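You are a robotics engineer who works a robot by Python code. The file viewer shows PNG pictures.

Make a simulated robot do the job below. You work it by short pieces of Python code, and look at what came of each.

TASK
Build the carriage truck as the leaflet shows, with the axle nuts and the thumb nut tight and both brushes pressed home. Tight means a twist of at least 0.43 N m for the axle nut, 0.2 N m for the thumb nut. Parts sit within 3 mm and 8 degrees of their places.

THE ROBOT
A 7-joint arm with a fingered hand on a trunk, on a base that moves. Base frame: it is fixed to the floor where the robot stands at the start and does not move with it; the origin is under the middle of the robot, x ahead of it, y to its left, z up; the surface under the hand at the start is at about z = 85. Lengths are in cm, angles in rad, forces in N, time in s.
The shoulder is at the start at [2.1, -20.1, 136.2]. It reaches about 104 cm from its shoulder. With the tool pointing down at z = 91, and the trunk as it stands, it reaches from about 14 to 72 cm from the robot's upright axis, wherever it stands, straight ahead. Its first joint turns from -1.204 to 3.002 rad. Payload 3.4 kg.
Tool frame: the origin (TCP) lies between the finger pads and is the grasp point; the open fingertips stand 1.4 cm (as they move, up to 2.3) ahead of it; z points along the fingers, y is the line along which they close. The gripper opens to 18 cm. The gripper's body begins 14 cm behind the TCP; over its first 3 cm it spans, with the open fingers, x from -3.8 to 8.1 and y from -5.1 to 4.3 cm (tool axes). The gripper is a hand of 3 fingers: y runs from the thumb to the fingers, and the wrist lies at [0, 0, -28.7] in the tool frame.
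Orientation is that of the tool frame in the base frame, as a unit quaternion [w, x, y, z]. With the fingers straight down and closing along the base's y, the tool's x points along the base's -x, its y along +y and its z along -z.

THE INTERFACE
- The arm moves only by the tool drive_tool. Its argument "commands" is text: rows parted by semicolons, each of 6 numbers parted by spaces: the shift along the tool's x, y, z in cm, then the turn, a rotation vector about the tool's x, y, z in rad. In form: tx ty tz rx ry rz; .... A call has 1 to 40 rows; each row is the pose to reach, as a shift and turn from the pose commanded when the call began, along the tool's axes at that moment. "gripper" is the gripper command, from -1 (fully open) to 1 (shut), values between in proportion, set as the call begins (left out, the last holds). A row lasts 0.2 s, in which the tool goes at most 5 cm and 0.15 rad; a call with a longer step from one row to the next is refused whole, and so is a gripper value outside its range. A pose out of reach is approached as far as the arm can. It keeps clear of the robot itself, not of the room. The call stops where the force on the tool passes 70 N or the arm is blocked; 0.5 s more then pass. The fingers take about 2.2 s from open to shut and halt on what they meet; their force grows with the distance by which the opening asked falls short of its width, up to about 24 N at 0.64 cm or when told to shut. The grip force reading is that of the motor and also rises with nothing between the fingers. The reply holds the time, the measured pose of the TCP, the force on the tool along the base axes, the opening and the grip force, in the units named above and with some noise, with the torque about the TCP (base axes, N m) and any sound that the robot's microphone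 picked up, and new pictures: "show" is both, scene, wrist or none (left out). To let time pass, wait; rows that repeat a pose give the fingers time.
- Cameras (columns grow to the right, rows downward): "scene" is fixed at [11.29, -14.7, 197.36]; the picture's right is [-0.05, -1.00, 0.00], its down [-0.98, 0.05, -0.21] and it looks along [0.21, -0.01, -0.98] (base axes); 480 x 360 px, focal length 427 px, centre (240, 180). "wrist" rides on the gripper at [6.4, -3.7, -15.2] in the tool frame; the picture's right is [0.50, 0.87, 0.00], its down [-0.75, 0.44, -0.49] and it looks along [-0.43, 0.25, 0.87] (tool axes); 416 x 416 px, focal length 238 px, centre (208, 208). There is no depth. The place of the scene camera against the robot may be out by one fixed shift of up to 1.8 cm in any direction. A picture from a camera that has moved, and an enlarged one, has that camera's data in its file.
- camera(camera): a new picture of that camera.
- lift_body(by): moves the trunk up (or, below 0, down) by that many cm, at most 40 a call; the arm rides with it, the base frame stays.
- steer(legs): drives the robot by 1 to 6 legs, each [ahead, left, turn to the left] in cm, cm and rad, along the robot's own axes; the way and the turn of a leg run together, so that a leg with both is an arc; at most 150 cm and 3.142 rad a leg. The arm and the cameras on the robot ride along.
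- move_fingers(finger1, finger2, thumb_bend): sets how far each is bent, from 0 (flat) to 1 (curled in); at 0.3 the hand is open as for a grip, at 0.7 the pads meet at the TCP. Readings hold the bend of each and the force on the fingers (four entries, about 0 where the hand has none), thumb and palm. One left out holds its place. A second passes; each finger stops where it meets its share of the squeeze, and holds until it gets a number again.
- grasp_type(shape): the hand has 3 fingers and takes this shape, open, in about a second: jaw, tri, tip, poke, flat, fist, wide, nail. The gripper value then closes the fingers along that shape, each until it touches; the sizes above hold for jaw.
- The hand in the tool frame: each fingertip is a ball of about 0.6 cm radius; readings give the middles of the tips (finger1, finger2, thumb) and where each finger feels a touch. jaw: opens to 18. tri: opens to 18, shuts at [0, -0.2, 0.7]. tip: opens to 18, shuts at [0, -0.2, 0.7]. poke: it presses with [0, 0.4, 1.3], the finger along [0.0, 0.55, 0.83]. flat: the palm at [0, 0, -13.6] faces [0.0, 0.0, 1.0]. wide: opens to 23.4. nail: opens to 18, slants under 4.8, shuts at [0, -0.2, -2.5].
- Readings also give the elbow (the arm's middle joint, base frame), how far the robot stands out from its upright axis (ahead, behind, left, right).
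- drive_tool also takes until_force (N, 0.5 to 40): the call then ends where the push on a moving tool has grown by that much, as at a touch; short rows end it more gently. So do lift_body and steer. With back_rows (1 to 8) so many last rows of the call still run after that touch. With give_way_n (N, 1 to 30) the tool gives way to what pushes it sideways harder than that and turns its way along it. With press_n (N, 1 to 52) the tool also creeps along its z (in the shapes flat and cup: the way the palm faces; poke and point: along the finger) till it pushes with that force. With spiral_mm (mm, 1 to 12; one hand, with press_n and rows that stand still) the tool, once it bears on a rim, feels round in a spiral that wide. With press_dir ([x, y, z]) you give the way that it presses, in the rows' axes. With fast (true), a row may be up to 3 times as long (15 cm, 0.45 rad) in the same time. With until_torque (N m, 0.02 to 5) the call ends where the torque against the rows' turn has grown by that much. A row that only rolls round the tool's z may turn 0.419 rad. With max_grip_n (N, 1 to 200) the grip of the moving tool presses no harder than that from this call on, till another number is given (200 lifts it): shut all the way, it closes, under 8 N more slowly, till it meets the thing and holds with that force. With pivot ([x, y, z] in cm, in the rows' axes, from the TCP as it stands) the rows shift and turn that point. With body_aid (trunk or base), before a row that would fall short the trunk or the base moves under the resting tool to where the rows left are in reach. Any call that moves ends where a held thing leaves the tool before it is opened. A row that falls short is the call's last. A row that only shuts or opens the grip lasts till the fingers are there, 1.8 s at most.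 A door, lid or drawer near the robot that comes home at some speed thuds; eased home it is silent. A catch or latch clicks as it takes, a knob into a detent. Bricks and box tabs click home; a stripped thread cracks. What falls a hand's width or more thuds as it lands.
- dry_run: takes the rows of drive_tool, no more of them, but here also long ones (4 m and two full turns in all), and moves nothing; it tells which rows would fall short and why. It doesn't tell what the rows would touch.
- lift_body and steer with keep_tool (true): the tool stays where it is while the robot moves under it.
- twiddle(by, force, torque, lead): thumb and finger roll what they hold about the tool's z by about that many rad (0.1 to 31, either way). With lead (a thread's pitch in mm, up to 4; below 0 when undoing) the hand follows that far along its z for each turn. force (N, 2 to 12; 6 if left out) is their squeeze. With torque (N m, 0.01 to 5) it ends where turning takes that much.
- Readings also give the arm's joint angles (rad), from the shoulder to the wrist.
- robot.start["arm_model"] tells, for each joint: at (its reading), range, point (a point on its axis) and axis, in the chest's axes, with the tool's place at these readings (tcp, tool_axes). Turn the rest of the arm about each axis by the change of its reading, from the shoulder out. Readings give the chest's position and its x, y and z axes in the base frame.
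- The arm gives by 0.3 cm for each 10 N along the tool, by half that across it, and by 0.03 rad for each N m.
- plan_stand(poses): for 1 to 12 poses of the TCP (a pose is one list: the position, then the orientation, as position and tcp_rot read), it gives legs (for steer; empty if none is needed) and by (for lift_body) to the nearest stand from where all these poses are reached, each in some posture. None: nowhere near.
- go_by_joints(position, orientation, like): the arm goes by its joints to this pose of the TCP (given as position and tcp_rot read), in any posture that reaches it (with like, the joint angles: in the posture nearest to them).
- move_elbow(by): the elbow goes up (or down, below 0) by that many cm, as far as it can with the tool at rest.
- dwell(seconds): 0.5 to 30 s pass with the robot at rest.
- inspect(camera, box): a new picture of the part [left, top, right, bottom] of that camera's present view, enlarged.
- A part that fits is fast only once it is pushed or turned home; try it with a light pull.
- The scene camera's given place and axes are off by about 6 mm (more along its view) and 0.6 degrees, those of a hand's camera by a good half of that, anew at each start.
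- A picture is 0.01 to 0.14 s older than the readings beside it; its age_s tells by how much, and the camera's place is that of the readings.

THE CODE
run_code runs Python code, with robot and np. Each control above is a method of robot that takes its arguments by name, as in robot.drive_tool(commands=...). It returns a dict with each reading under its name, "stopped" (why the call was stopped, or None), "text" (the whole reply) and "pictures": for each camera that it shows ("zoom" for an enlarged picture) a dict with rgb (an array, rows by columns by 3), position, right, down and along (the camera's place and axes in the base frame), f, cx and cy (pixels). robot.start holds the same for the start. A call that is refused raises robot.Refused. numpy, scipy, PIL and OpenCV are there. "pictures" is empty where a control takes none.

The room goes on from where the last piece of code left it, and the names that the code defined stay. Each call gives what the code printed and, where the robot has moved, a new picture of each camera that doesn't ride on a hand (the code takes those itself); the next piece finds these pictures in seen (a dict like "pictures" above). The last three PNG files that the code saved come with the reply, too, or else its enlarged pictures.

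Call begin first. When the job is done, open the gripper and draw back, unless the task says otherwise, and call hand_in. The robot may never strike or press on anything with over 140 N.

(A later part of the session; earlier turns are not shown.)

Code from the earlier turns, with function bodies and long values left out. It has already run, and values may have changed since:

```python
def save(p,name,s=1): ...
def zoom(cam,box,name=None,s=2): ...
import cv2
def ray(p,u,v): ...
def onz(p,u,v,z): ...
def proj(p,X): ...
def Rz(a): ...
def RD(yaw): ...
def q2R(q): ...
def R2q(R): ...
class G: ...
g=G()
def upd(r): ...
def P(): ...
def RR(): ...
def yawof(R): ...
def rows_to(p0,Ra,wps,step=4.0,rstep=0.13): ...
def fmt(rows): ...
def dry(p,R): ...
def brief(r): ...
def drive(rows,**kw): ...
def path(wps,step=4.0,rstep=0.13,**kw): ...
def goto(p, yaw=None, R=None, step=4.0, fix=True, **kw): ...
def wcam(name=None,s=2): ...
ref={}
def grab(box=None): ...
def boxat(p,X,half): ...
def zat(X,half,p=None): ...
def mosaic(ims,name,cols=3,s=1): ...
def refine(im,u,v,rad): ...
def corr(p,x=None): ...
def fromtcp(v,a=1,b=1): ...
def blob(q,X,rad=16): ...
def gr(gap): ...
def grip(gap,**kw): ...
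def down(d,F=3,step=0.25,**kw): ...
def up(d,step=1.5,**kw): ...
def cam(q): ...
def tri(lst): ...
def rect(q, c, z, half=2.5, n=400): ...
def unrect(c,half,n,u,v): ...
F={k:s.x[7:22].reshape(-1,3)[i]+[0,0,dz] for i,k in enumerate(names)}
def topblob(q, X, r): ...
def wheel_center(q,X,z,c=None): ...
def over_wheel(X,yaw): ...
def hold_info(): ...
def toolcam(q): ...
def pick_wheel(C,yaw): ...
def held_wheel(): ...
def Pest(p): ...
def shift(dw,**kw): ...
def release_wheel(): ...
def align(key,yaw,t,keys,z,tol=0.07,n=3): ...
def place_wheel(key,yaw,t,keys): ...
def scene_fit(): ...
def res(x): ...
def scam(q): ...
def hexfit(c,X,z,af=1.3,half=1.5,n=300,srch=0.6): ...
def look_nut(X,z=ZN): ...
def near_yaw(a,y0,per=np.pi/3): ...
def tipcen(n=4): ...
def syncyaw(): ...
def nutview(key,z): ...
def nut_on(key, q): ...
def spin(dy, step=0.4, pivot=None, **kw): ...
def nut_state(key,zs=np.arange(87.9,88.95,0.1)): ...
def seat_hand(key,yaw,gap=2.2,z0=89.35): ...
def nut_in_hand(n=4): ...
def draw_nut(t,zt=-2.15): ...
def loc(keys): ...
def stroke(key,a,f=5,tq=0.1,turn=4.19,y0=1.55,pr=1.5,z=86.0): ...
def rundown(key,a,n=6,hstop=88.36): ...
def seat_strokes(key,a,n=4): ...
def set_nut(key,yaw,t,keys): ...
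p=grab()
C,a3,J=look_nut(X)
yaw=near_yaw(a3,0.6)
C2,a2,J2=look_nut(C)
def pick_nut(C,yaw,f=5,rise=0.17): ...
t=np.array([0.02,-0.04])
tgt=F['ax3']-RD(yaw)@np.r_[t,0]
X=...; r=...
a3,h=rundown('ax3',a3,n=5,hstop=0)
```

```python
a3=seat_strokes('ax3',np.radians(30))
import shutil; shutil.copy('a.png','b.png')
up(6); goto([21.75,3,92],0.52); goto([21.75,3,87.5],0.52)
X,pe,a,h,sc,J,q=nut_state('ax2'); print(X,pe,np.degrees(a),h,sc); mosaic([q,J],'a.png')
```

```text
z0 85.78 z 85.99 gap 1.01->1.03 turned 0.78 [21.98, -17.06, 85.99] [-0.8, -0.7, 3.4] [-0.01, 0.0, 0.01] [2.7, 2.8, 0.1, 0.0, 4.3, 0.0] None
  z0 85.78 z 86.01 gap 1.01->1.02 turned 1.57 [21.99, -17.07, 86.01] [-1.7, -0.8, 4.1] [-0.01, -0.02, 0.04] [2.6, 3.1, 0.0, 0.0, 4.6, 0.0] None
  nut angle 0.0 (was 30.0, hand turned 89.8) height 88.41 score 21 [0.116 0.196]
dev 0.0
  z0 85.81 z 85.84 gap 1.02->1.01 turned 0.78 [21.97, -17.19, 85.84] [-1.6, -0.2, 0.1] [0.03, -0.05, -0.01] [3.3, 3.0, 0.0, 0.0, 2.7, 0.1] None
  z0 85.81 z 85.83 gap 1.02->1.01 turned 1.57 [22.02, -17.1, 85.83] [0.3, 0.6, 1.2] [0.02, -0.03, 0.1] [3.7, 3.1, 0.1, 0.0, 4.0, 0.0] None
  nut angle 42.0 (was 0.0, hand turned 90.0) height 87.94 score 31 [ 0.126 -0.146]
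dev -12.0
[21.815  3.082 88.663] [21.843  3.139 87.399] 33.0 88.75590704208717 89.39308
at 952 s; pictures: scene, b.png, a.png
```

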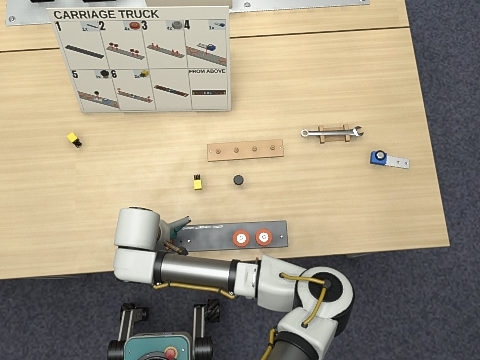

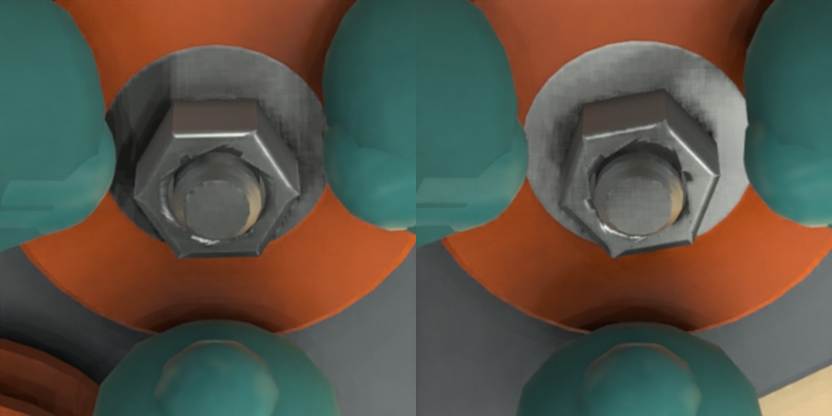

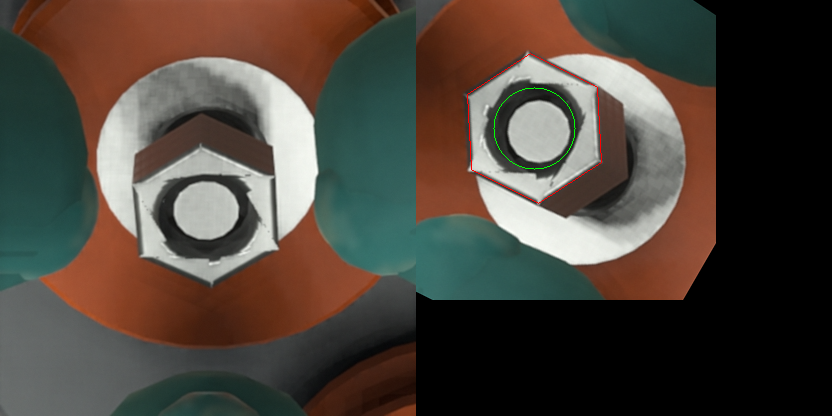

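```python
F['ax2'][:2]=[21.8,3.04]
ims=[]
for i in range(5):
    a2,h,J,q=stroke('ax2',a,turn=3.67,pr=0,z=85.9,f=5); ims.append(J)
    dev=(np.degrees(a-a2)-207+30)%60-30
    if abs(dev)>12: print('dev',dev); a=a2; break
    a=a2
mosaic(ims,'a.png')
```

```text
z0 85.86 z 85.64 gap 1.07->0.99 turned 1.83 [21.78, 2.9, 85.64] [-2.9, -2.0, 0.0] [0.06, -0.07, 0.04] [3.7, 3.2, 0.0, 0.1, 5.1, 0.0] None
  z0 85.86 z 85.60 gap 1.07->0.99 turned 3.67 [21.74, 2.95, 85.6] [-2.2, -0.5, 0.1] [0.01, -0.07, 0.06] [2.8, 4.4, 0.0, 0.0, 4.9, 0.0] None
  nut angle 4.5 (was 33.0, hand turned 210.1) height 88.66 score 45 [-0.126 -0.176]
  z0 85.92 z 85.91 gap 1.03->1.02 turned 1.83 [21.86, 3.1, 85.91] [-2.2, -0.2, 0.5] [0.0, -0.01, -0.03] [2.7, 3.1, 0.0, 0.0, 3.6, 0.1] None
  z0 85.92 z 85.93 gap 1.03->1.05 turned 3.67 [21.88, 3.11, 85.93] [-1.0, -1.3, -0.1] [0.04, 0.0, 0.04] [2.3, 3.0, 0.0, 0.0, 2.9, 0.0] None
  nut angle 39.0 (was 4.5, hand turned 210.2) height 88.59 score 41 [-0.025 -0.025]
  z0 85.90 z 85.95 gap 0.97->0.95 turned 1.84 [21.81, 2.83, 85.95] [-0.1, -0.8, 0.5] [0.06, -0.02, 0.03] [3.7, 3.9, 0.0, 0.0, 4.6, 0.0] None
  z0 85.90 z 85.95 gap 0.97->0.94 turned 3.67 [21.91, 3.0, 85.95] [-2.4, -1.7, -0.1] [0.06, -0.09, 0.02] [2.7, 4.9, 0.1, 0.0, 4.7, 0.1] None
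  nut angle 12.0 (was 39.0, hand turned 210.2) height 88.54 score 35 [-0.005 -0.045]
  z0 86.00 z 85.96 gap 1.02->0.90 turned 1.84 [21.84, 3.07, 85.96] [-0.1, -3.1, 0.7] [0.07, 0.0, 0.01] [3.7, 3.3, 0.0, 0.0, 5.8, 0.0] None
  z0 86.00 z 85.81 gap 1.02->0.93 turned 3.67 [21.8, 3.1, 85.81] [-1.8, -2.5, 1.1] [0.06, -0.1, 0.01] [2.3, 4.0, 0.0, 0.0, 4.6, 0.0] None
  nut angle 42.0 (was 12.0, hand turned 210.6) height 89.61 score 31 [-0.437  0.548]
  z0 85.96 z 86.12 gap 0.94->0.88 turned 1.84 [21.78, 3.1, 86.12] [-0.1, -1.2, 3.4] [0.02, 0.04, -0.01] [3.0, 4.0, 0.1, 0.1, 5.8, 0.1] None
  z0 85.96 z 86.09 gap 0.94->0.84 turned 3.68 [21.8, 3.05, 86.09] [0.6, -1.7, 2.9] [0.03, 0.03, 0.03] [3.6, 4.9, 0.0, 0.0, 3.9, 0.0] None
  nut angle 12.0 (was 42.0, hand turned 210.7) height 88.55 score 32 [0.005 0.015]
at 1015 s; pictures: scene, a.png
```

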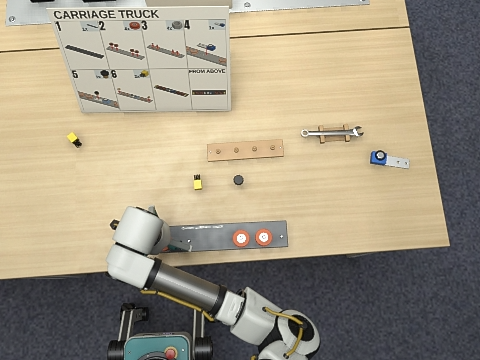

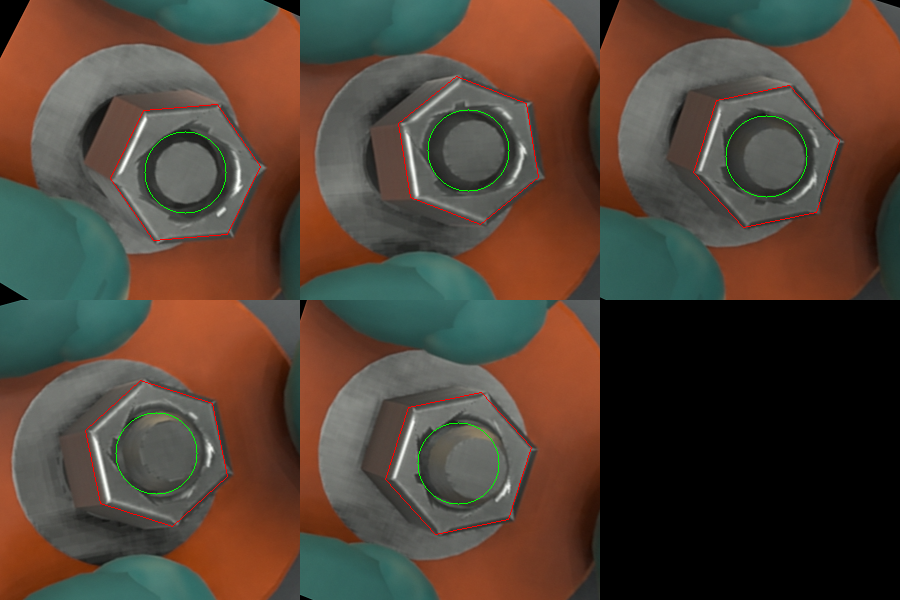

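```python
F['ax2'][:2]=[21.76,3.0]
a=seat_strokes('ax2',a); shutil.copy('a.png','b.png')
up(8); goto([30,-15,100],0)
zoom('scene',[110,205,210,270],'c.png')
```

```text
z0 85.93 z 86.05 gap 0.84->0.84 turned 0.78 [21.97, 3.02, 86.05] [0.7, -2.4, 2.2] [0.06, 0.0, 0.03] [4.1, 3.2, 0.1, 0.1, 5.8, 0.1] None
  z0 85.93 z 86.00 gap 0.84->0.80 turned 1.57 [21.81, 3.03, 86.0] [0.1, -1.6, 6.1] [0.04, 0.04, 0.01] [3.5, 3.8, 0.1, 0.1, 7.1, 0.1] None
  nut angle 42.0 (was 12.0, hand turned 90.0) height 88.39 score 56 [-0.035  0.015]
dev 0.0
  z0 85.95 z 86.08 gap 0.92->0.98 turned 0.79 [21.7, 3.04, 86.08] [-0.7, 0.3, 3.2] [-0.04, 0.01, 0.01] [3.7, 3.6, 0.1, 0.0, 4.7, 0.0] None
  z0 85.95 z 86.13 gap 0.92->0.99 turned 1.57 [21.72, 3.01, 86.13] [2.9, 1.4, 3.1] [-0.05, 0.09, 0.06] [5.7, 4.6, 0.0, 0.0, 4.0, 0.0] None
  nut angle 30.0 (was 42.0, hand turned 90.1) height 89.68 score 31 [-0.457  0.548]
dev -18.0
at 1042 s; pictures: scene, a.png, b.png, c.png
```

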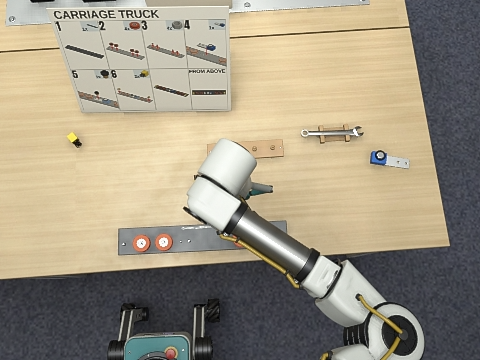

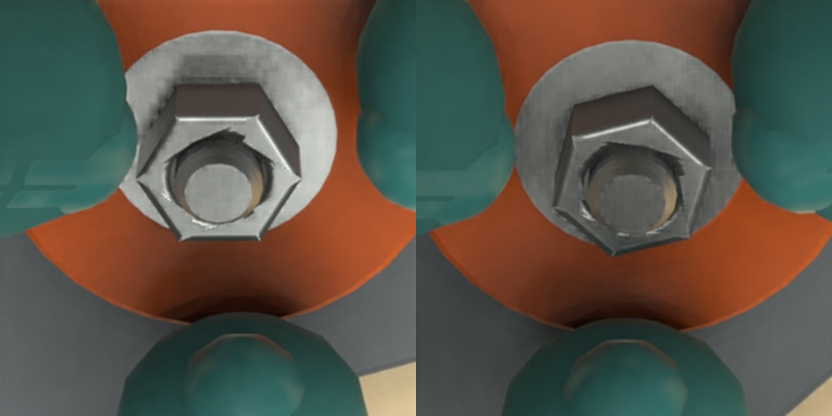

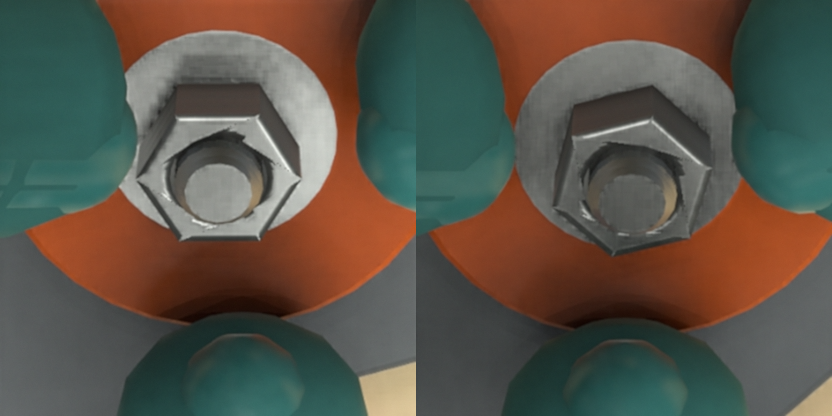

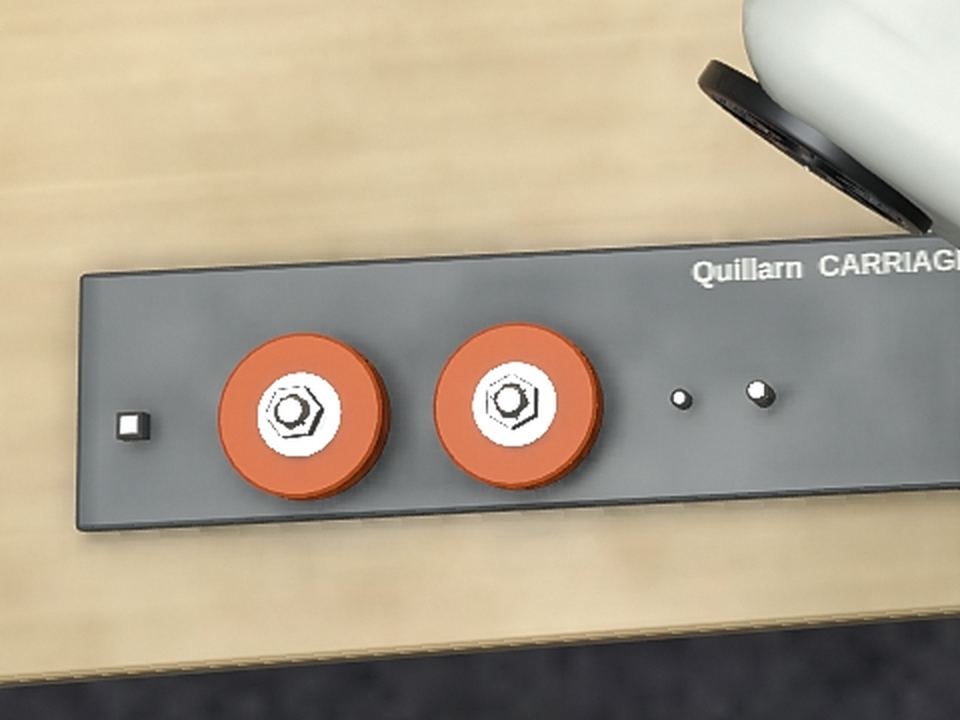

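```python
r=upd(robot.steer(legs=[[4,-17,0]])); brief(r); print(r['robot x, y, heading'],r['joint angles'])
upd(robot.grasp_type(shape='tip')); grip(9)
SV=[]
for pos,yaw in [([50,-43,93],1.57),([46,-40,93],0.3),([52,-38,93],1.0),([50,-47,93],2.2)]:
    t_=dry(pos,RD(yaw))
    if not t_.startswith('every'): print(t_[:200]); continue
    goto(pos,yaw); p=grab(); SV.append((p,zat([50,-35.8,87],35,p),zat([50,-43,87],110,p)))
mosaic([s_[2] for s_ in SV]+[s_[1] for s_ in SV],'a.png',4)
```

```text
t 1044.8 pos [33.94, -31.16, 100.27] yaw 0.002 F [0.6, 0.9, 0.4] T [-0.04, 0.0, -0.02] gap 2.32 gf 0.1 stop None
[-17.63, -3.35, -0.004] [1.026, 0.993, -1.157, 2.03, 1.274, -1.649, -0.613]
would fall short: row 3 (row 3: joint 7 at its end (1 is at the shoulder); short by 3.2 cm and 0.401 rad; another posture of the arm reaches the last pose; with body_aid the robot looks for a place fr
at 1059 s; pictures: scene, a.png
```

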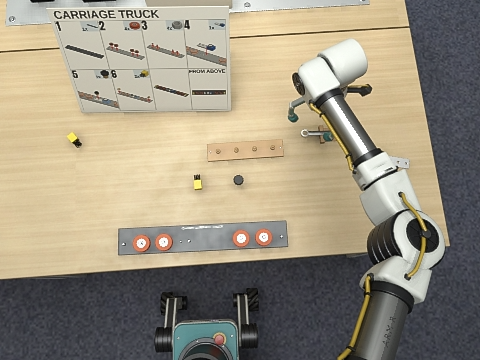

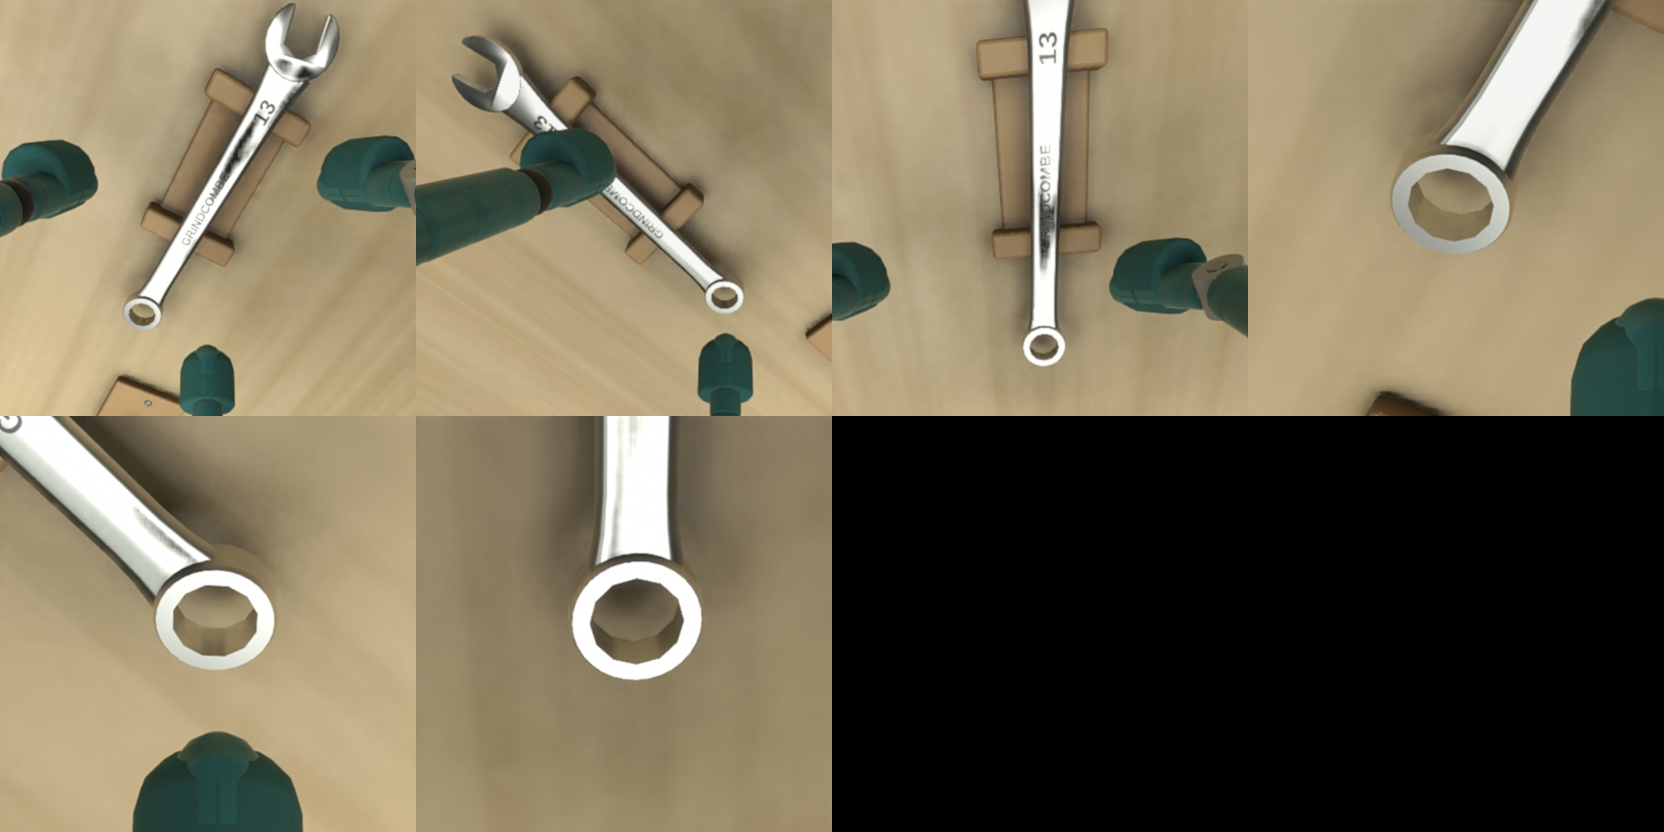

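```python
ring,e=tri([(cam(SV[0][1]),(203.5,203.5)),(cam(SV[1][1]),(215.5,204)),(cam(SV[2][1]),(221,205))]); print(ring,e)
t13,e=tri([(cam(SV[0][2]),(264,112)),(cam(SV[2][2]),(215,48)),(scam(ref['sp']),(696/2,264/2))]); print(t13,e)
jaw,e=tri([(cam(SV[0][2]),(293,5)),(cam(SV[1][2]),(452-416,77))]); print(jaw,e)
print(tri([(cam(SV[0][2]),(186,241)),(cam(SV[1][2]),(659-416,235))]))
J0=rect(cam(SV[0][2]),[50.2,-43.5],ring[2]-0.2,9.5,760); J1=rect(cam(SV[2][1]),ring,ring[2],1.5,380); J2=rect(cam(SV[0][1]),ring,ring[2],1.5,380)
save(np.hstack([J0,np.vstack([J1,J2])]),'a.png',1.2)
```

```text
[ 50.02  -35.72   87.225] [array([0.1, 3.7]), array([ 1.5, -0.3]), array([-3.4, -4.1])]
[ 49.886 -47.654  86.707] [array([0.2, 0.8]), array([-1.1, -0.4]), array([0.2, 0.4])]
[ 51.143 -51.551  87.071] [array([ 0.5, -0.5]), array([0.4, 0.5])]
(array([ 50.025, -40.661,  87.04 ]), [array([-0.4,  0.5]), array([-0.3, -0.6])])
at 1059 s; pictures: a.png
```

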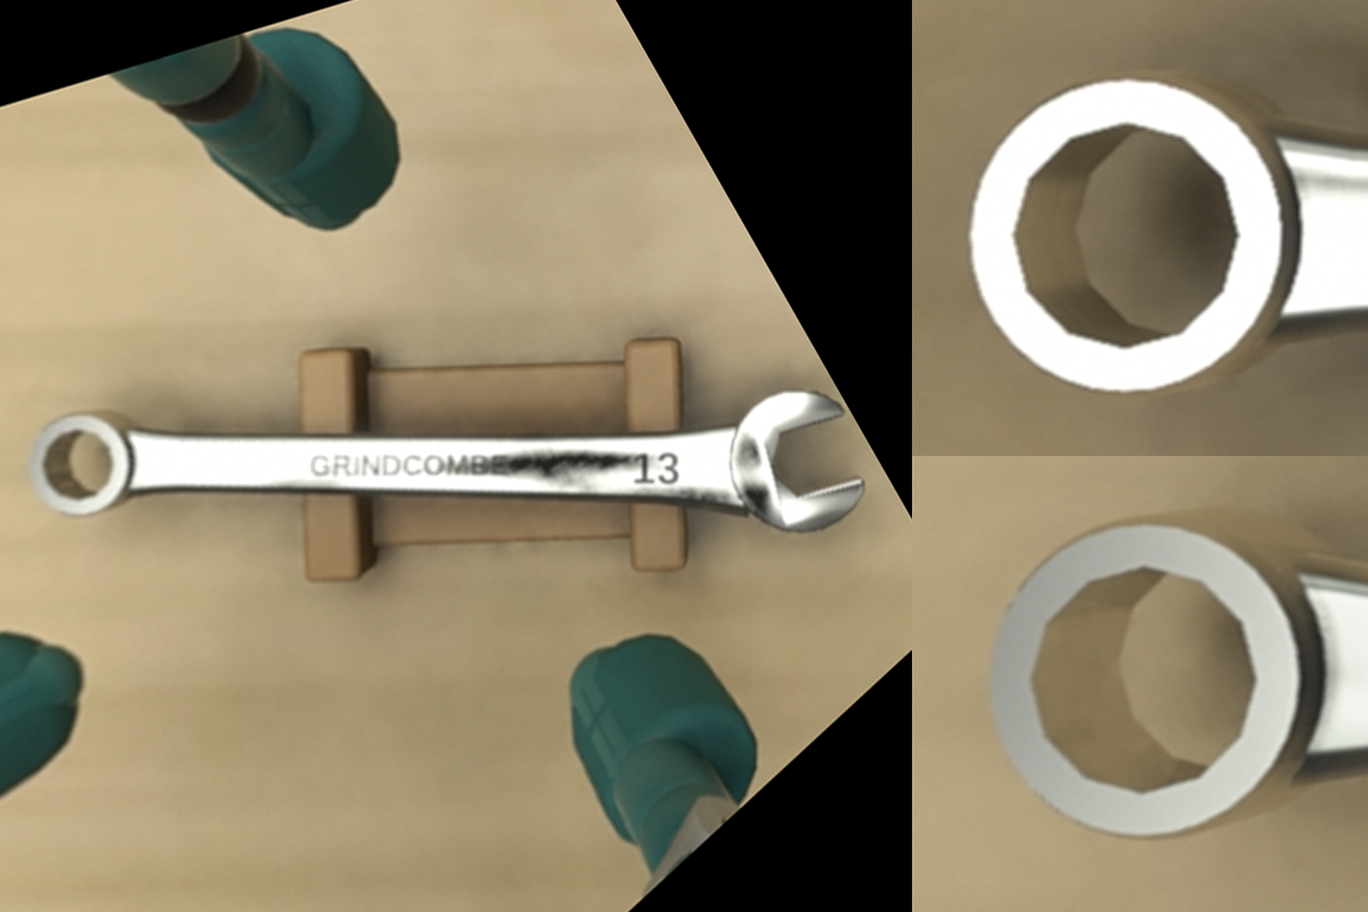

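```python
goto([49.7,-44.3,91],1.57); p=grab(); q=zat([50.2,-50.5,87],40,p)
Jw=rect(cam(q),[50.2,-50.4],87.05,2.2,660)
goto([44,-49,91],0.0); p2=grab(); q2=zat([50.2,-48,87],60,p2)
save(np.hstack([Jw,cv2.resize(q2['rgb'],(660,660),interpolation=cv2.INTER_CUBIC)]),'a.png')
```

```text
at 1066 s; pictures: scene, a.png
```

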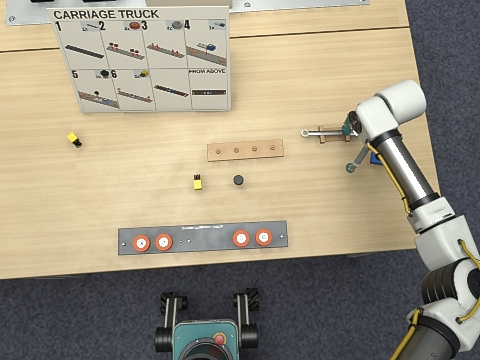

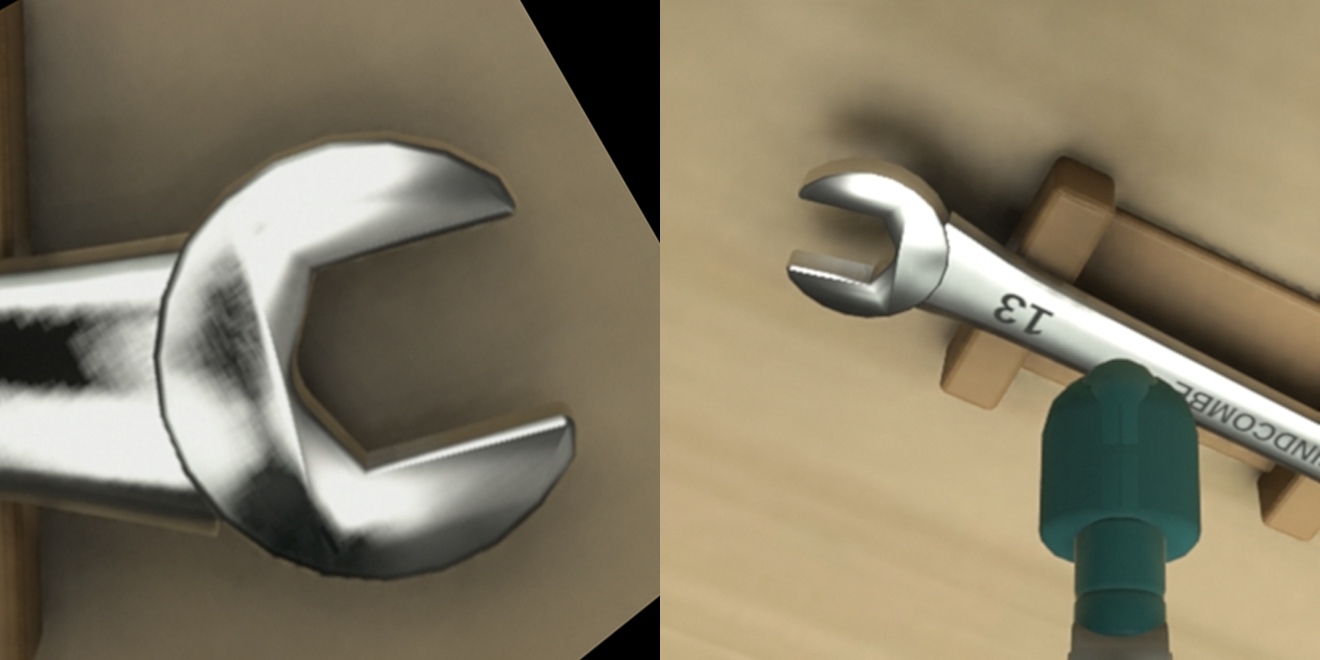

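```python
SPY=np.pi/2
goto([49.55,-44.3,91],SPY,gripper=gr(3.0)); goto([49.55,-44.3,89],SPY)
pe=Pest(grab()); e=np.array([49.55,-44.3])-pe[:2]; shift([e[0],e[1],0])
r=down(1.75,2.5,0.07); brief(r); hold_info()
p=grab(); mosaic([zat(P(),60,p),p],'a.png',2,1.4)
```

```text
t 1077.6 pos [49.58, -44.48, 87.4] yaw 1.574 F [-0.6, -0.1, -1.1] T [0.0, -0.02, 0.0] gap 3.01 gf 0.1 stop None
gap 3.01 gf 0.1 ff [0.2, 0.0, 0.1, 0.1, 0.0, 0.0] tips [[1.74, 1.07, 0.69], [-1.86, 1.0, 0.73], [0.0, -2.08, 0.7]] touch None
at 1078 s; pictures: scene, a.png
```

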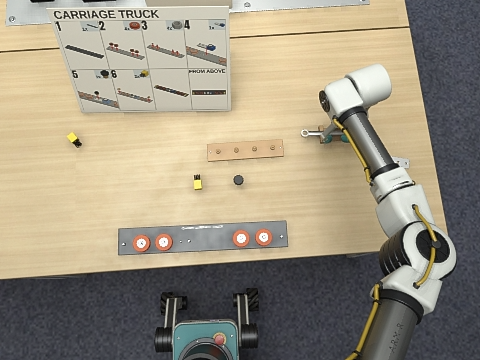

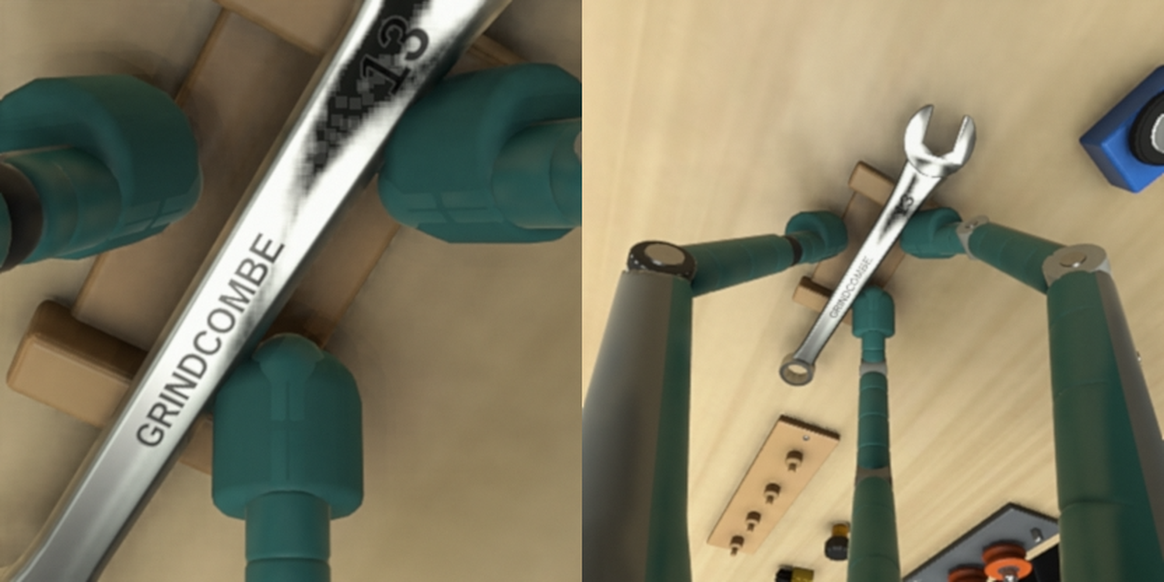

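```python
r=down(0.15,2.5,0.07); brief(r)
r=drive([np.zeros(6)],gripper=1,max_grip_n=8); brief(r); hold_info()
r=drive([np.zeros(6)]*3,gripper=1,max_grip_n=16); brief(r); hold_info()
p=grab(); mosaic([zat(P(),60,p),p],'a.png',2,1.4)
```

```text
t 1079.3 pos [49.47, -44.37, 87.24] yaw 1.574 F [0.3, 0.3, 1.5] T [-0.04, 0.01, 0.01] gap 2.92 gf 0.2 stop None
t 1080.4 pos [49.51, -44.54, 86.97] yaw 1.574 F [0.3, -0.7, 0.4] T [0.0, -0.02, -0.01] gap 0.91 gf 0.0 stop None
gap 0.91 gf 0.0 ff [0.6, 0.0, 0.0, 0.1, 0.7, 0.0] tips [[0.49, 0.38, 0.74], [-0.73, 0.38, 0.7], [-0.07, -1.59, 0.83]] touch [[0.57, 0.17, 0.17], None, [0.02, -1.27, 0.5]]
t 1081.6 pos [49.52, -44.52, 86.99] yaw 1.574 F [-0.8, -0.3, -0.1] T [-0.02, -0.02, 0.01] gap 0.42 gf 7.0 stop None
gap 0.42 gf 7.0 ff [0.0, 0.1, 0.1, 0.1, 0.0, 0.0] tips [[0.32, -0.12, 0.7], [-0.45, -0.02, 0.75], [-0.01, -0.79, 0.46]] touch None
at 1082 s; pictures: scene, a.png
```

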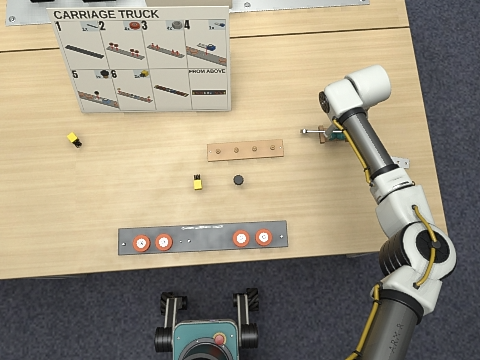

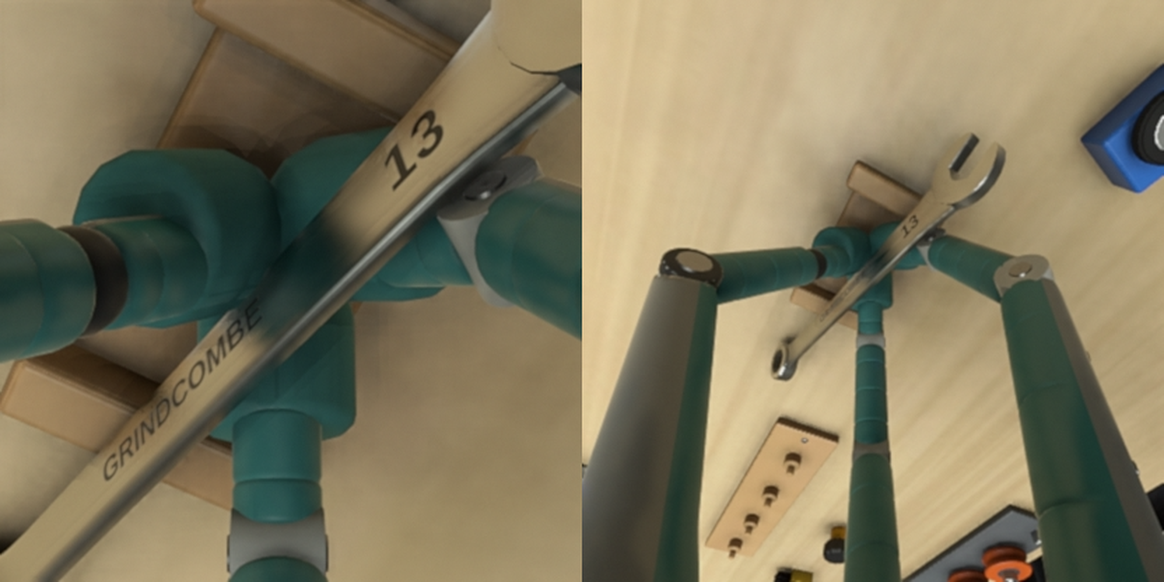

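```python
for gp in (0.9,1.3,1.7,2.1,2.5,3.0):
    r=grip(gp); print(gp,r['finger_gap'],r['position'],r['finger forces'],r.get('sound'))
print(r['text'])
p=grab(); mosaic([zat(P(),60,p),p],'a.png',2,1.4)
```

```text
0.9 0.88 [49.52, -44.51, 87.01] [0.0, 0.1, 0.0, 0.0, 0.1, 0.0] None
1.3 1.25 [49.51, -44.52, 87.01] [0.1, 0.1, 0.1, 0.1, 0.0, 0.0] None
1.7 1.65 [49.51, -44.52, 87.01] [0.0, 0.0, 0.1, 0.0, 0.0, 0.0] None
2.1 2.05 [49.52, -44.52, 87.0] [0.1, 0.2, 0.1, 0.0, 0.2, 0.0] None
2.5 2.32 [49.52, -44.51, 87.01] [0.3, 0.0, 0.0, 0.0, 0.0, 0.1] None
3.0 2.95 [49.55, -44.36, 87.27] [1.3, 0.0, 0.0, 0.0, 0.0, 0.0] None
time: 1086.1
position: [49.55, -44.36, 87.27]
tcp_rot: [0.0, 0.708, -0.706, 0.001]
wrist_force: [0.0, 0.6, 1.0]
mean force: [0.49, 0.53, 0.82]
wrist_torque: [0.02, 0.03, 0.01]
finger_gap: 2.95
finger_force: 0.1
shape: tip
bend: [0.64, 0.63, 0.64]
finger forces: [1.3, 0.0, 0.0, 0.0, 0.0, 0.0]
fingertips: [[1.67, 1.07, 0.74], [-1.96, 1.12, 0.67], [-0.01, -2.09, 0.8]]
touch: [[2.66, 1.21, 0.79], -, -]
joint angles: [1.115, 0.681, -1.325, 1.016, 1.29, -1.344, -2.824]
elbow: [13.38, -45.41, 125.19]
joints allow a turn about the tool's z of: [6.283, -0.175]
trunk travel left (down, up): [-48.9, 5.3]
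robot x, y, heading: [-17.34, -3.36, 0.0]
stands out: [74.5, 28.3, 26.6, 50.0]
chest position: [-16.84, -4.09, 138.53]
chest axes: [[1.0, -0.0041, -0.0049], [0.0041, 1.0, 0.0047], [0.0049, -0.0047, 1.0]]
at 1087 s; pictures: scene, a.png
```

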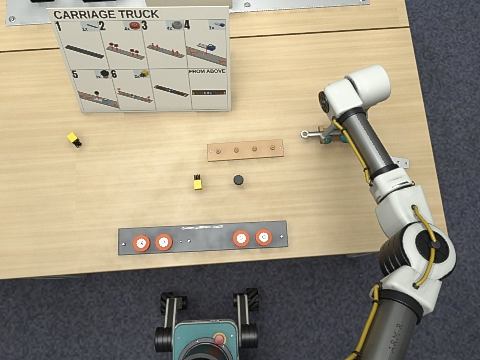

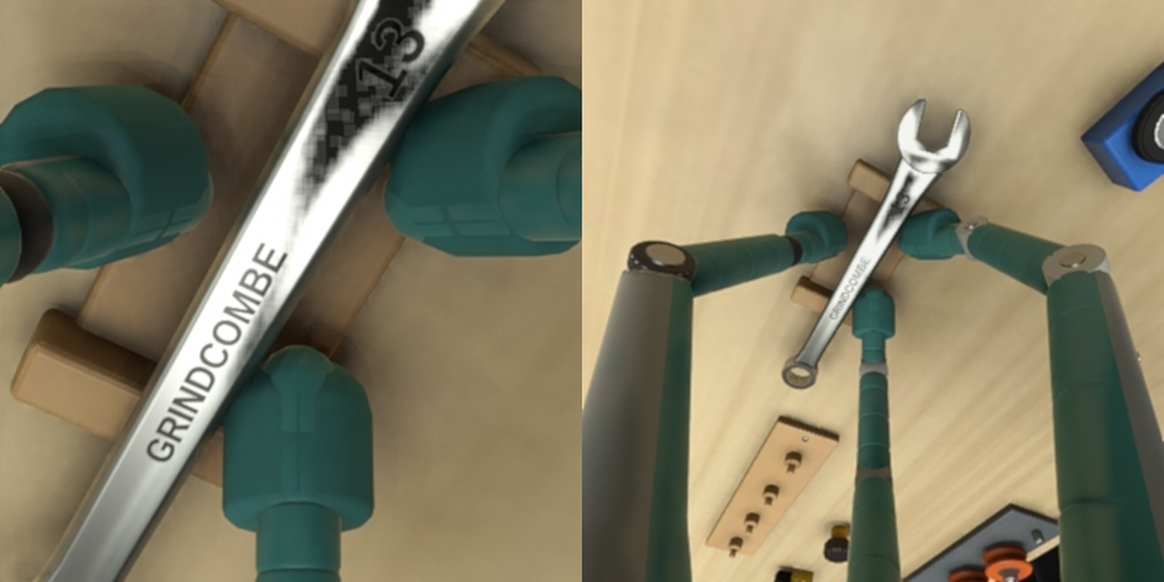

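```python
up(0.6); 
goto([49.65,-44.3,87.52],SPY); pe=Pest(grab()); print(pe)
r=grip(2.2); brief(r)
r=drive([np.zeros(6)],gripper=1,max_grip_n=5); brief(r); hold_info()
r=drive([np.zeros(6)]*4); brief(r); hold_info()
p=grab(); print(Pest(p)); mosaic([zat(P(),60,p),p],'a.png',2,1.4)
```

```text
[ 49.723 -44.33   87.582]
t 1090.5 pos [49.66, -44.39, 87.65] yaw 1.574 F [1.1, -0.4, 3.0] T [-0.03, -0.04, -0.02] gap 1.84 gf 1.5 stop None
t 1091.3 pos [49.57, -44.26, 87.75] yaw 1.574 F [-0.8, -0.4, 4.1] T [0.02, -0.03, 0.0] gap 1.42 gf 4.5 stop None
gap 1.42 gf 4.5 ff [2.4, 2.3, 0.1, 0.0, 4.9, 0.0] tips [[0.65, 0.52, 0.47], [-0.67, 0.72, 0.64], [0.01, -1.08, 0.62]] touch [[0.71, 0.25, 1.13], [-0.87, 0.36, 1.15], [0.0, -0.93, 1.07]]
t 1092.2 pos [49.56, -44.27, 87.77] yaw 1.574 F [-1.7, -0.6, 4.8] T [-0.01, -0.01, 0.01] gap 1.44 gf 4.8 stop None
gap 1.44 gf 4.8 ff [2.1, 2.2, 0.0, 0.0, 6.2, 0.0] tips [[0.56, 0.57, 0.53], [-0.62, 0.56, 0.55], [-0.04, -1.0, 0.64]] touch [[0.73, 0.27, 1.13], [-0.73, 0.32, 1.17], [0.01, -1.03, 1.06]]
[ 49.605 -44.325  87.827]
at 1093 s; pictures: scene, a.png
```

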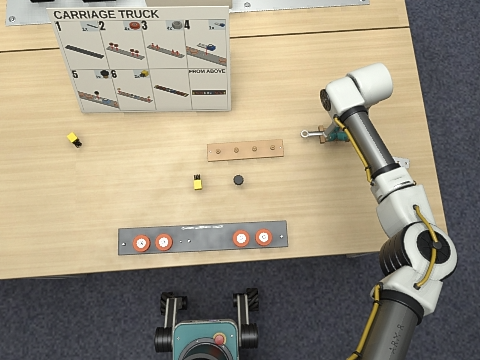

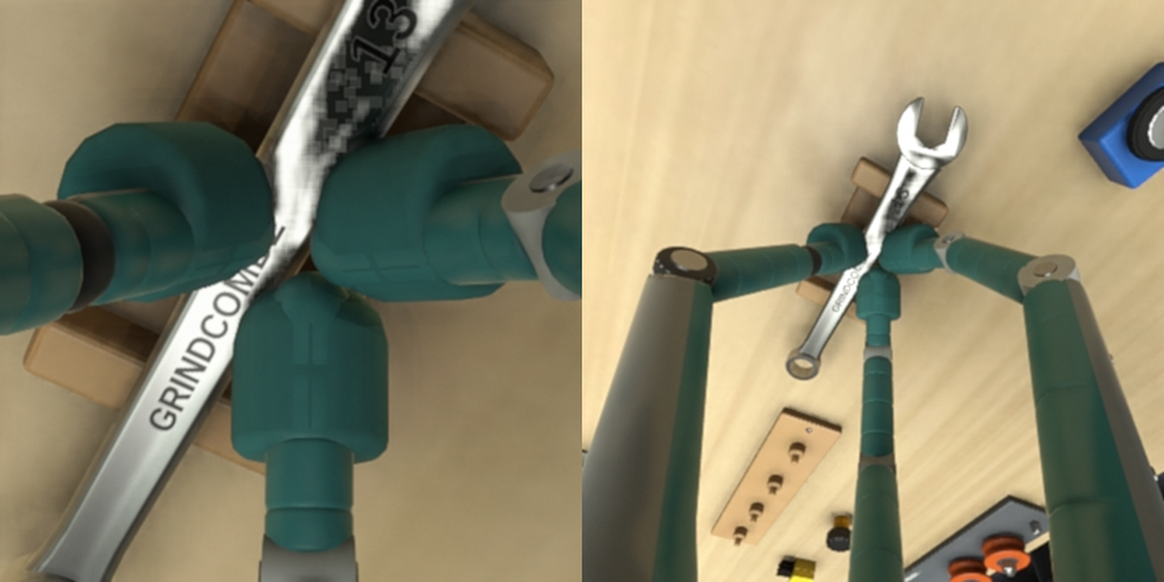

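```python
r=grip(2.75); brief(r); pe=Pest(grab()); print(pe)
shift([49.62-pe[0],-44.25-pe[1],87.23-pe[2]]); p=grab(); pe=Pest(p); print(pe); hold_info()
r=drive([np.zeros(6)],gripper=1,max_grip_n=5); brief(r); hold_info()
r=drive([np.zeros(6)]*4); brief(r); hold_info()
p=grab(); print(Pest(p)); mosaic([zat(P(),60,p),p],'a.png',2,1.4)
```

```text
t 1094.4 pos [49.64, -44.33, 88.02] yaw 1.574 F [0.8, 0.5, -0.5] T [0.02, 0.01, -0.03] gap 2.74 gf 0.1 stop None
[ 49.648 -44.39   87.922]
[ 49.623 -44.115  86.942]
gap 2.78 gf 0.1 ff [0.1, 0.0, 0.1, 0.0, 0.0, 0.0] tips [[1.71, 0.94, 0.71], [-1.71, 1.03, 0.67], [-0.03, -2.0, 0.65]] touch None
t 1097.2 pos [49.65, -44.12, 86.88] yaw 1.574 F [-0.1, -0.1, 0.1] T [-0.06, 0.01, 0.0] gap 1.12 gf 0.1 stop None
gap 1.12 gf 0.1 ff [0.4, 0.3, 0.0, 0.0, 0.8, 0.0] tips [[0.72, 0.49, 0.81], [-0.73, 0.43, 0.69], [-0.03, -1.65, 0.8]] touch [None, [-1.1, 0.1, 0.17], [-0.04, -1.2, 0.46]]
t 1098.4 pos [49.65, -44.12, 86.88] yaw 1.574 F [-0.2, 0.4, -0.3] T [-0.01, -0.01, -0.02] gap 0.71 gf 5.1 stop None
gap 0.71 gf 5.1 ff [0.0, 0.1, 0.0, 0.1, 1.9, 0.0] tips [[0.32, 0.08, 0.62], [-0.46, 0.05, 0.65], [-0.03, -1.0, 0.67]] touch [None, None, [0.05, -0.59, 0.21]]
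[ 49.633 -44.12   86.922]
at 1099 s; pictures: scene, a.png
```

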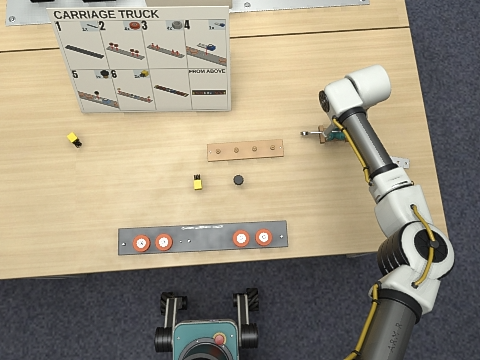

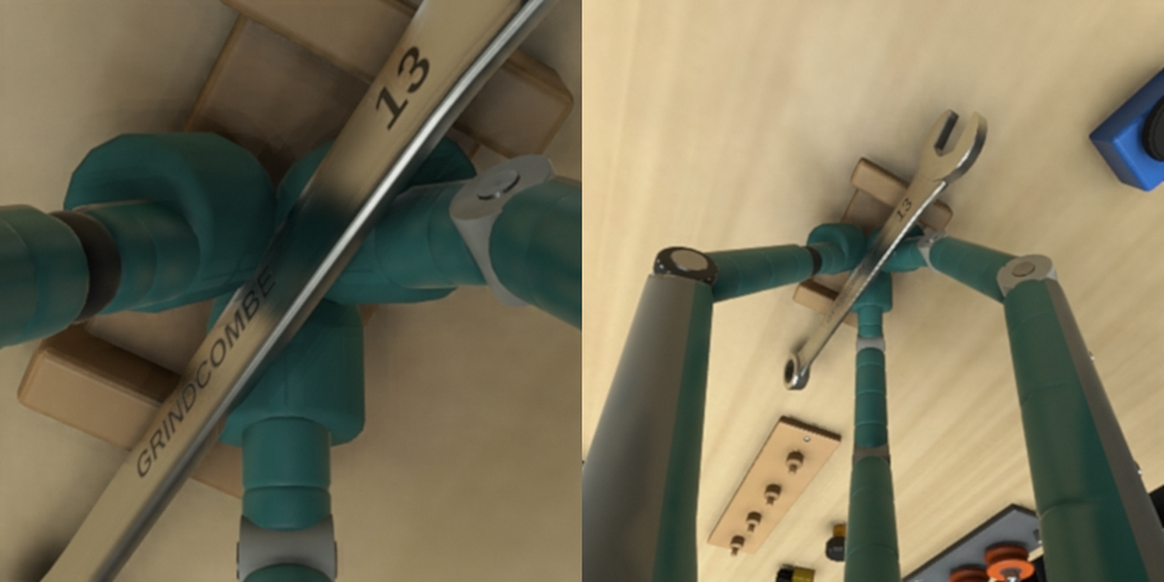

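```python
for gp in (1.1,1.5,1.9,2.3,2.75): r=grip(gp)
def settle(tg,tol=0.05,n=6,gain=0.9):
    for i in range(n):
        pe=Pest(grab()); e=np.array(tg)-pe
        if np.abs(e).max()<tol*1.6 and abs(e[2])<tol: break
        shift(e*gain)
    print('settled',pe,i); return pe
settle([49.65,-44.3,87.27]); hold_info()
p=grab(); q=zat([50,-44,86.7],110,p); mosaic([rect(cam(q),[50.2,-43.5],86.9,9.5,600),p],'a.png',2,1.1)
```

```text
settled [ 49.648 -44.315  87.227] 1
gap 2.79 gf 0.1 ff [0.1, 0.0, 0.0, 0.0, 0.0, 0.0] tips [[1.64, 0.92, 0.82], [-1.86, 0.94, 0.7], [0.05, -2.01, 0.74]] touch None
at 1104 s; pictures: scene, a.png
```

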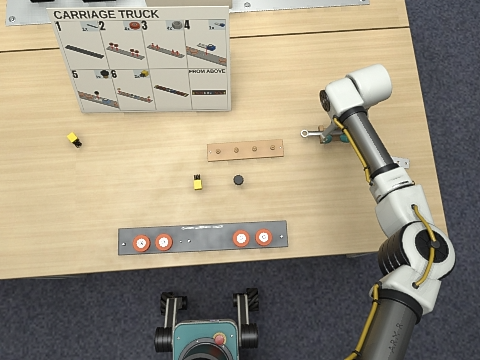

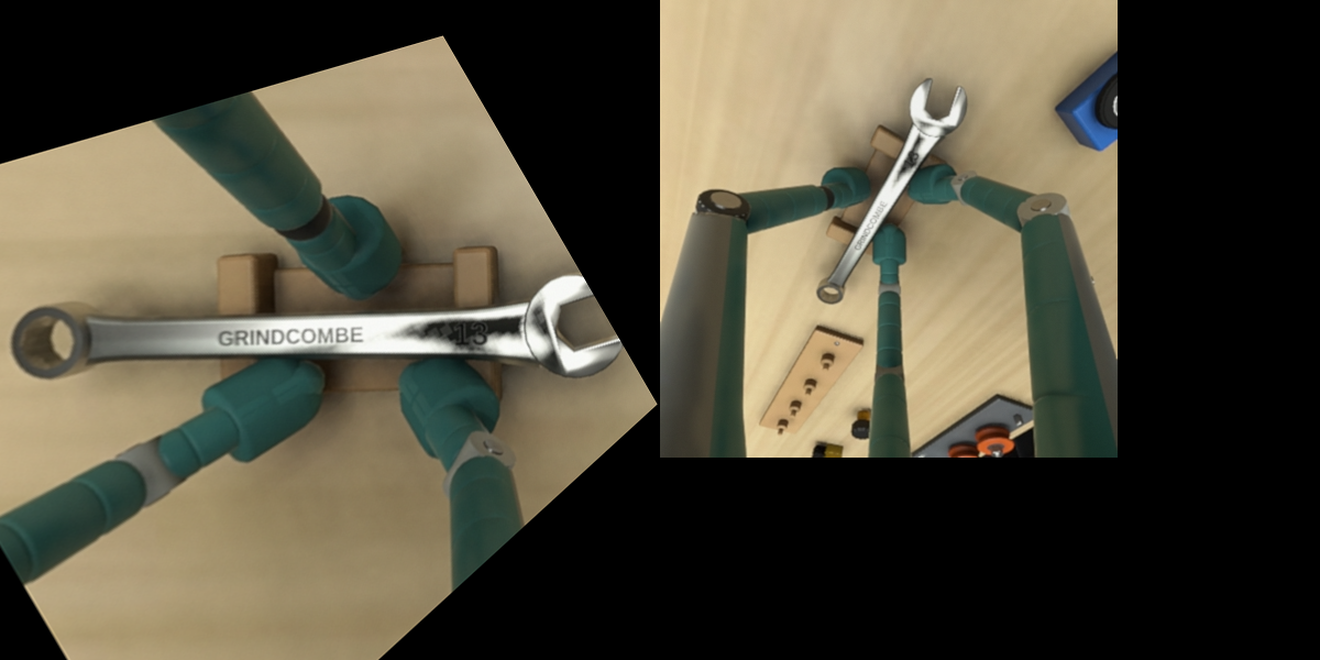

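```python
r=drive([np.zeros(6)],gripper=1,max_grip_n=5); brief(r); hold_info()
r=drive([np.zeros(6)]*4); brief(r); hold_info()
p=grab(); hold_info(); print(Pest(p)); mosaic([zat(P(),60,p),p],'a.png',2,1.4)
```

```text
t 1105.5 pos [49.67, -44.37, 87.29] yaw 1.574 F [0.4, -0.6, 0.5] T [-0.01, 0.02, -0.01] gap 1.28 gf 0.1 stop None
gap 1.28 gf 0.1 ff [0.8, 1.0, 0.0, 0.1, 1.6, 0.0] tips [[0.69, 0.47, 0.74], [-0.75, 0.57, 0.78], [-0.05, -1.88, 0.79]] touch [[0.62, -0.1, 0.73], [-0.62, -0.06, 0.7], [0.02, -1.46, 0.69]]
t 1107.2 pos [49.59, -44.35, 87.25] yaw 1.574 F [0.0, 0.6, -0.2] T [-0.02, -0.01, 0.0] gap 0.92 gf 4.9 stop None
gap 0.92 gf 4.9 ff [0.1, 0.0, 0.1, 0.0, 1.9, 0.0] tips [[0.41, 0.04, 0.52], [-0.4, 0.03, 0.69], [-0.06, -1.27, 0.59]] touch [None, None, [0.05, -0.8, 0.38]]
gap 0.92 gf 4.7 ff [0.0, 0.1, 0.0, 0.0, 1.7, 0.0] tips [[0.41, 0.04, 0.52], [-0.4, 0.03, 0.69], [-0.06, -1.27, 0.59]] touch [None, None, [-0.01, -0.72, 0.4]]
[ 49.588 -44.32   87.227]
at 1108 s; pictures: scene, a.png
```

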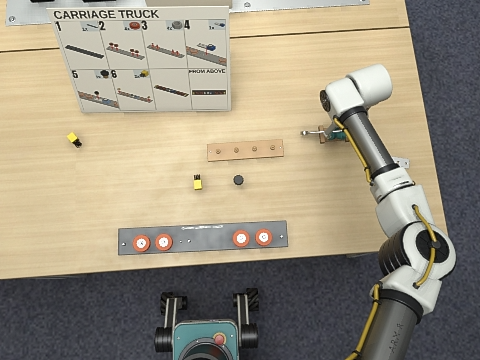

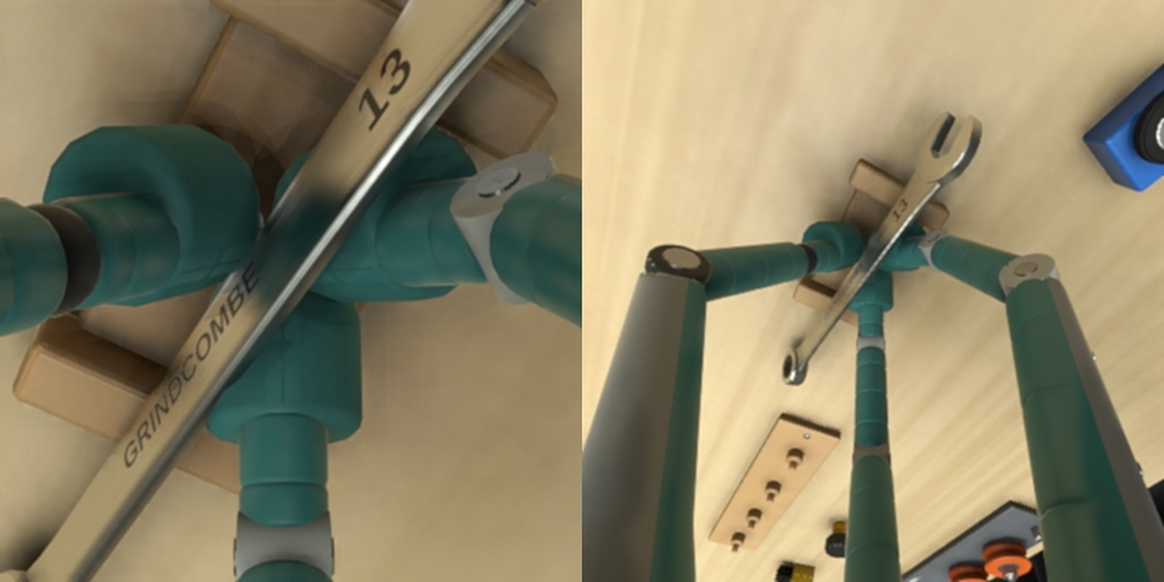

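```python
for gp in (1.2,1.6,2.0,2.4,2.8): r=grip(gp)
up(3,0.6); 
goto([50,-37,91],1.05); p=grab(); q=zat([50,-40,86.8],110,p); q1=zat([50,-35.7,87.2],35,p)
mosaic([rect(cam(q),[50.2,-43.5],86.9,9.5,600),rect(cam(q1),[50,-35.7],87.2,2,600)],'a.png',2,1.1)
```

```text
at 1115 s; pictures: scene, a.png
```

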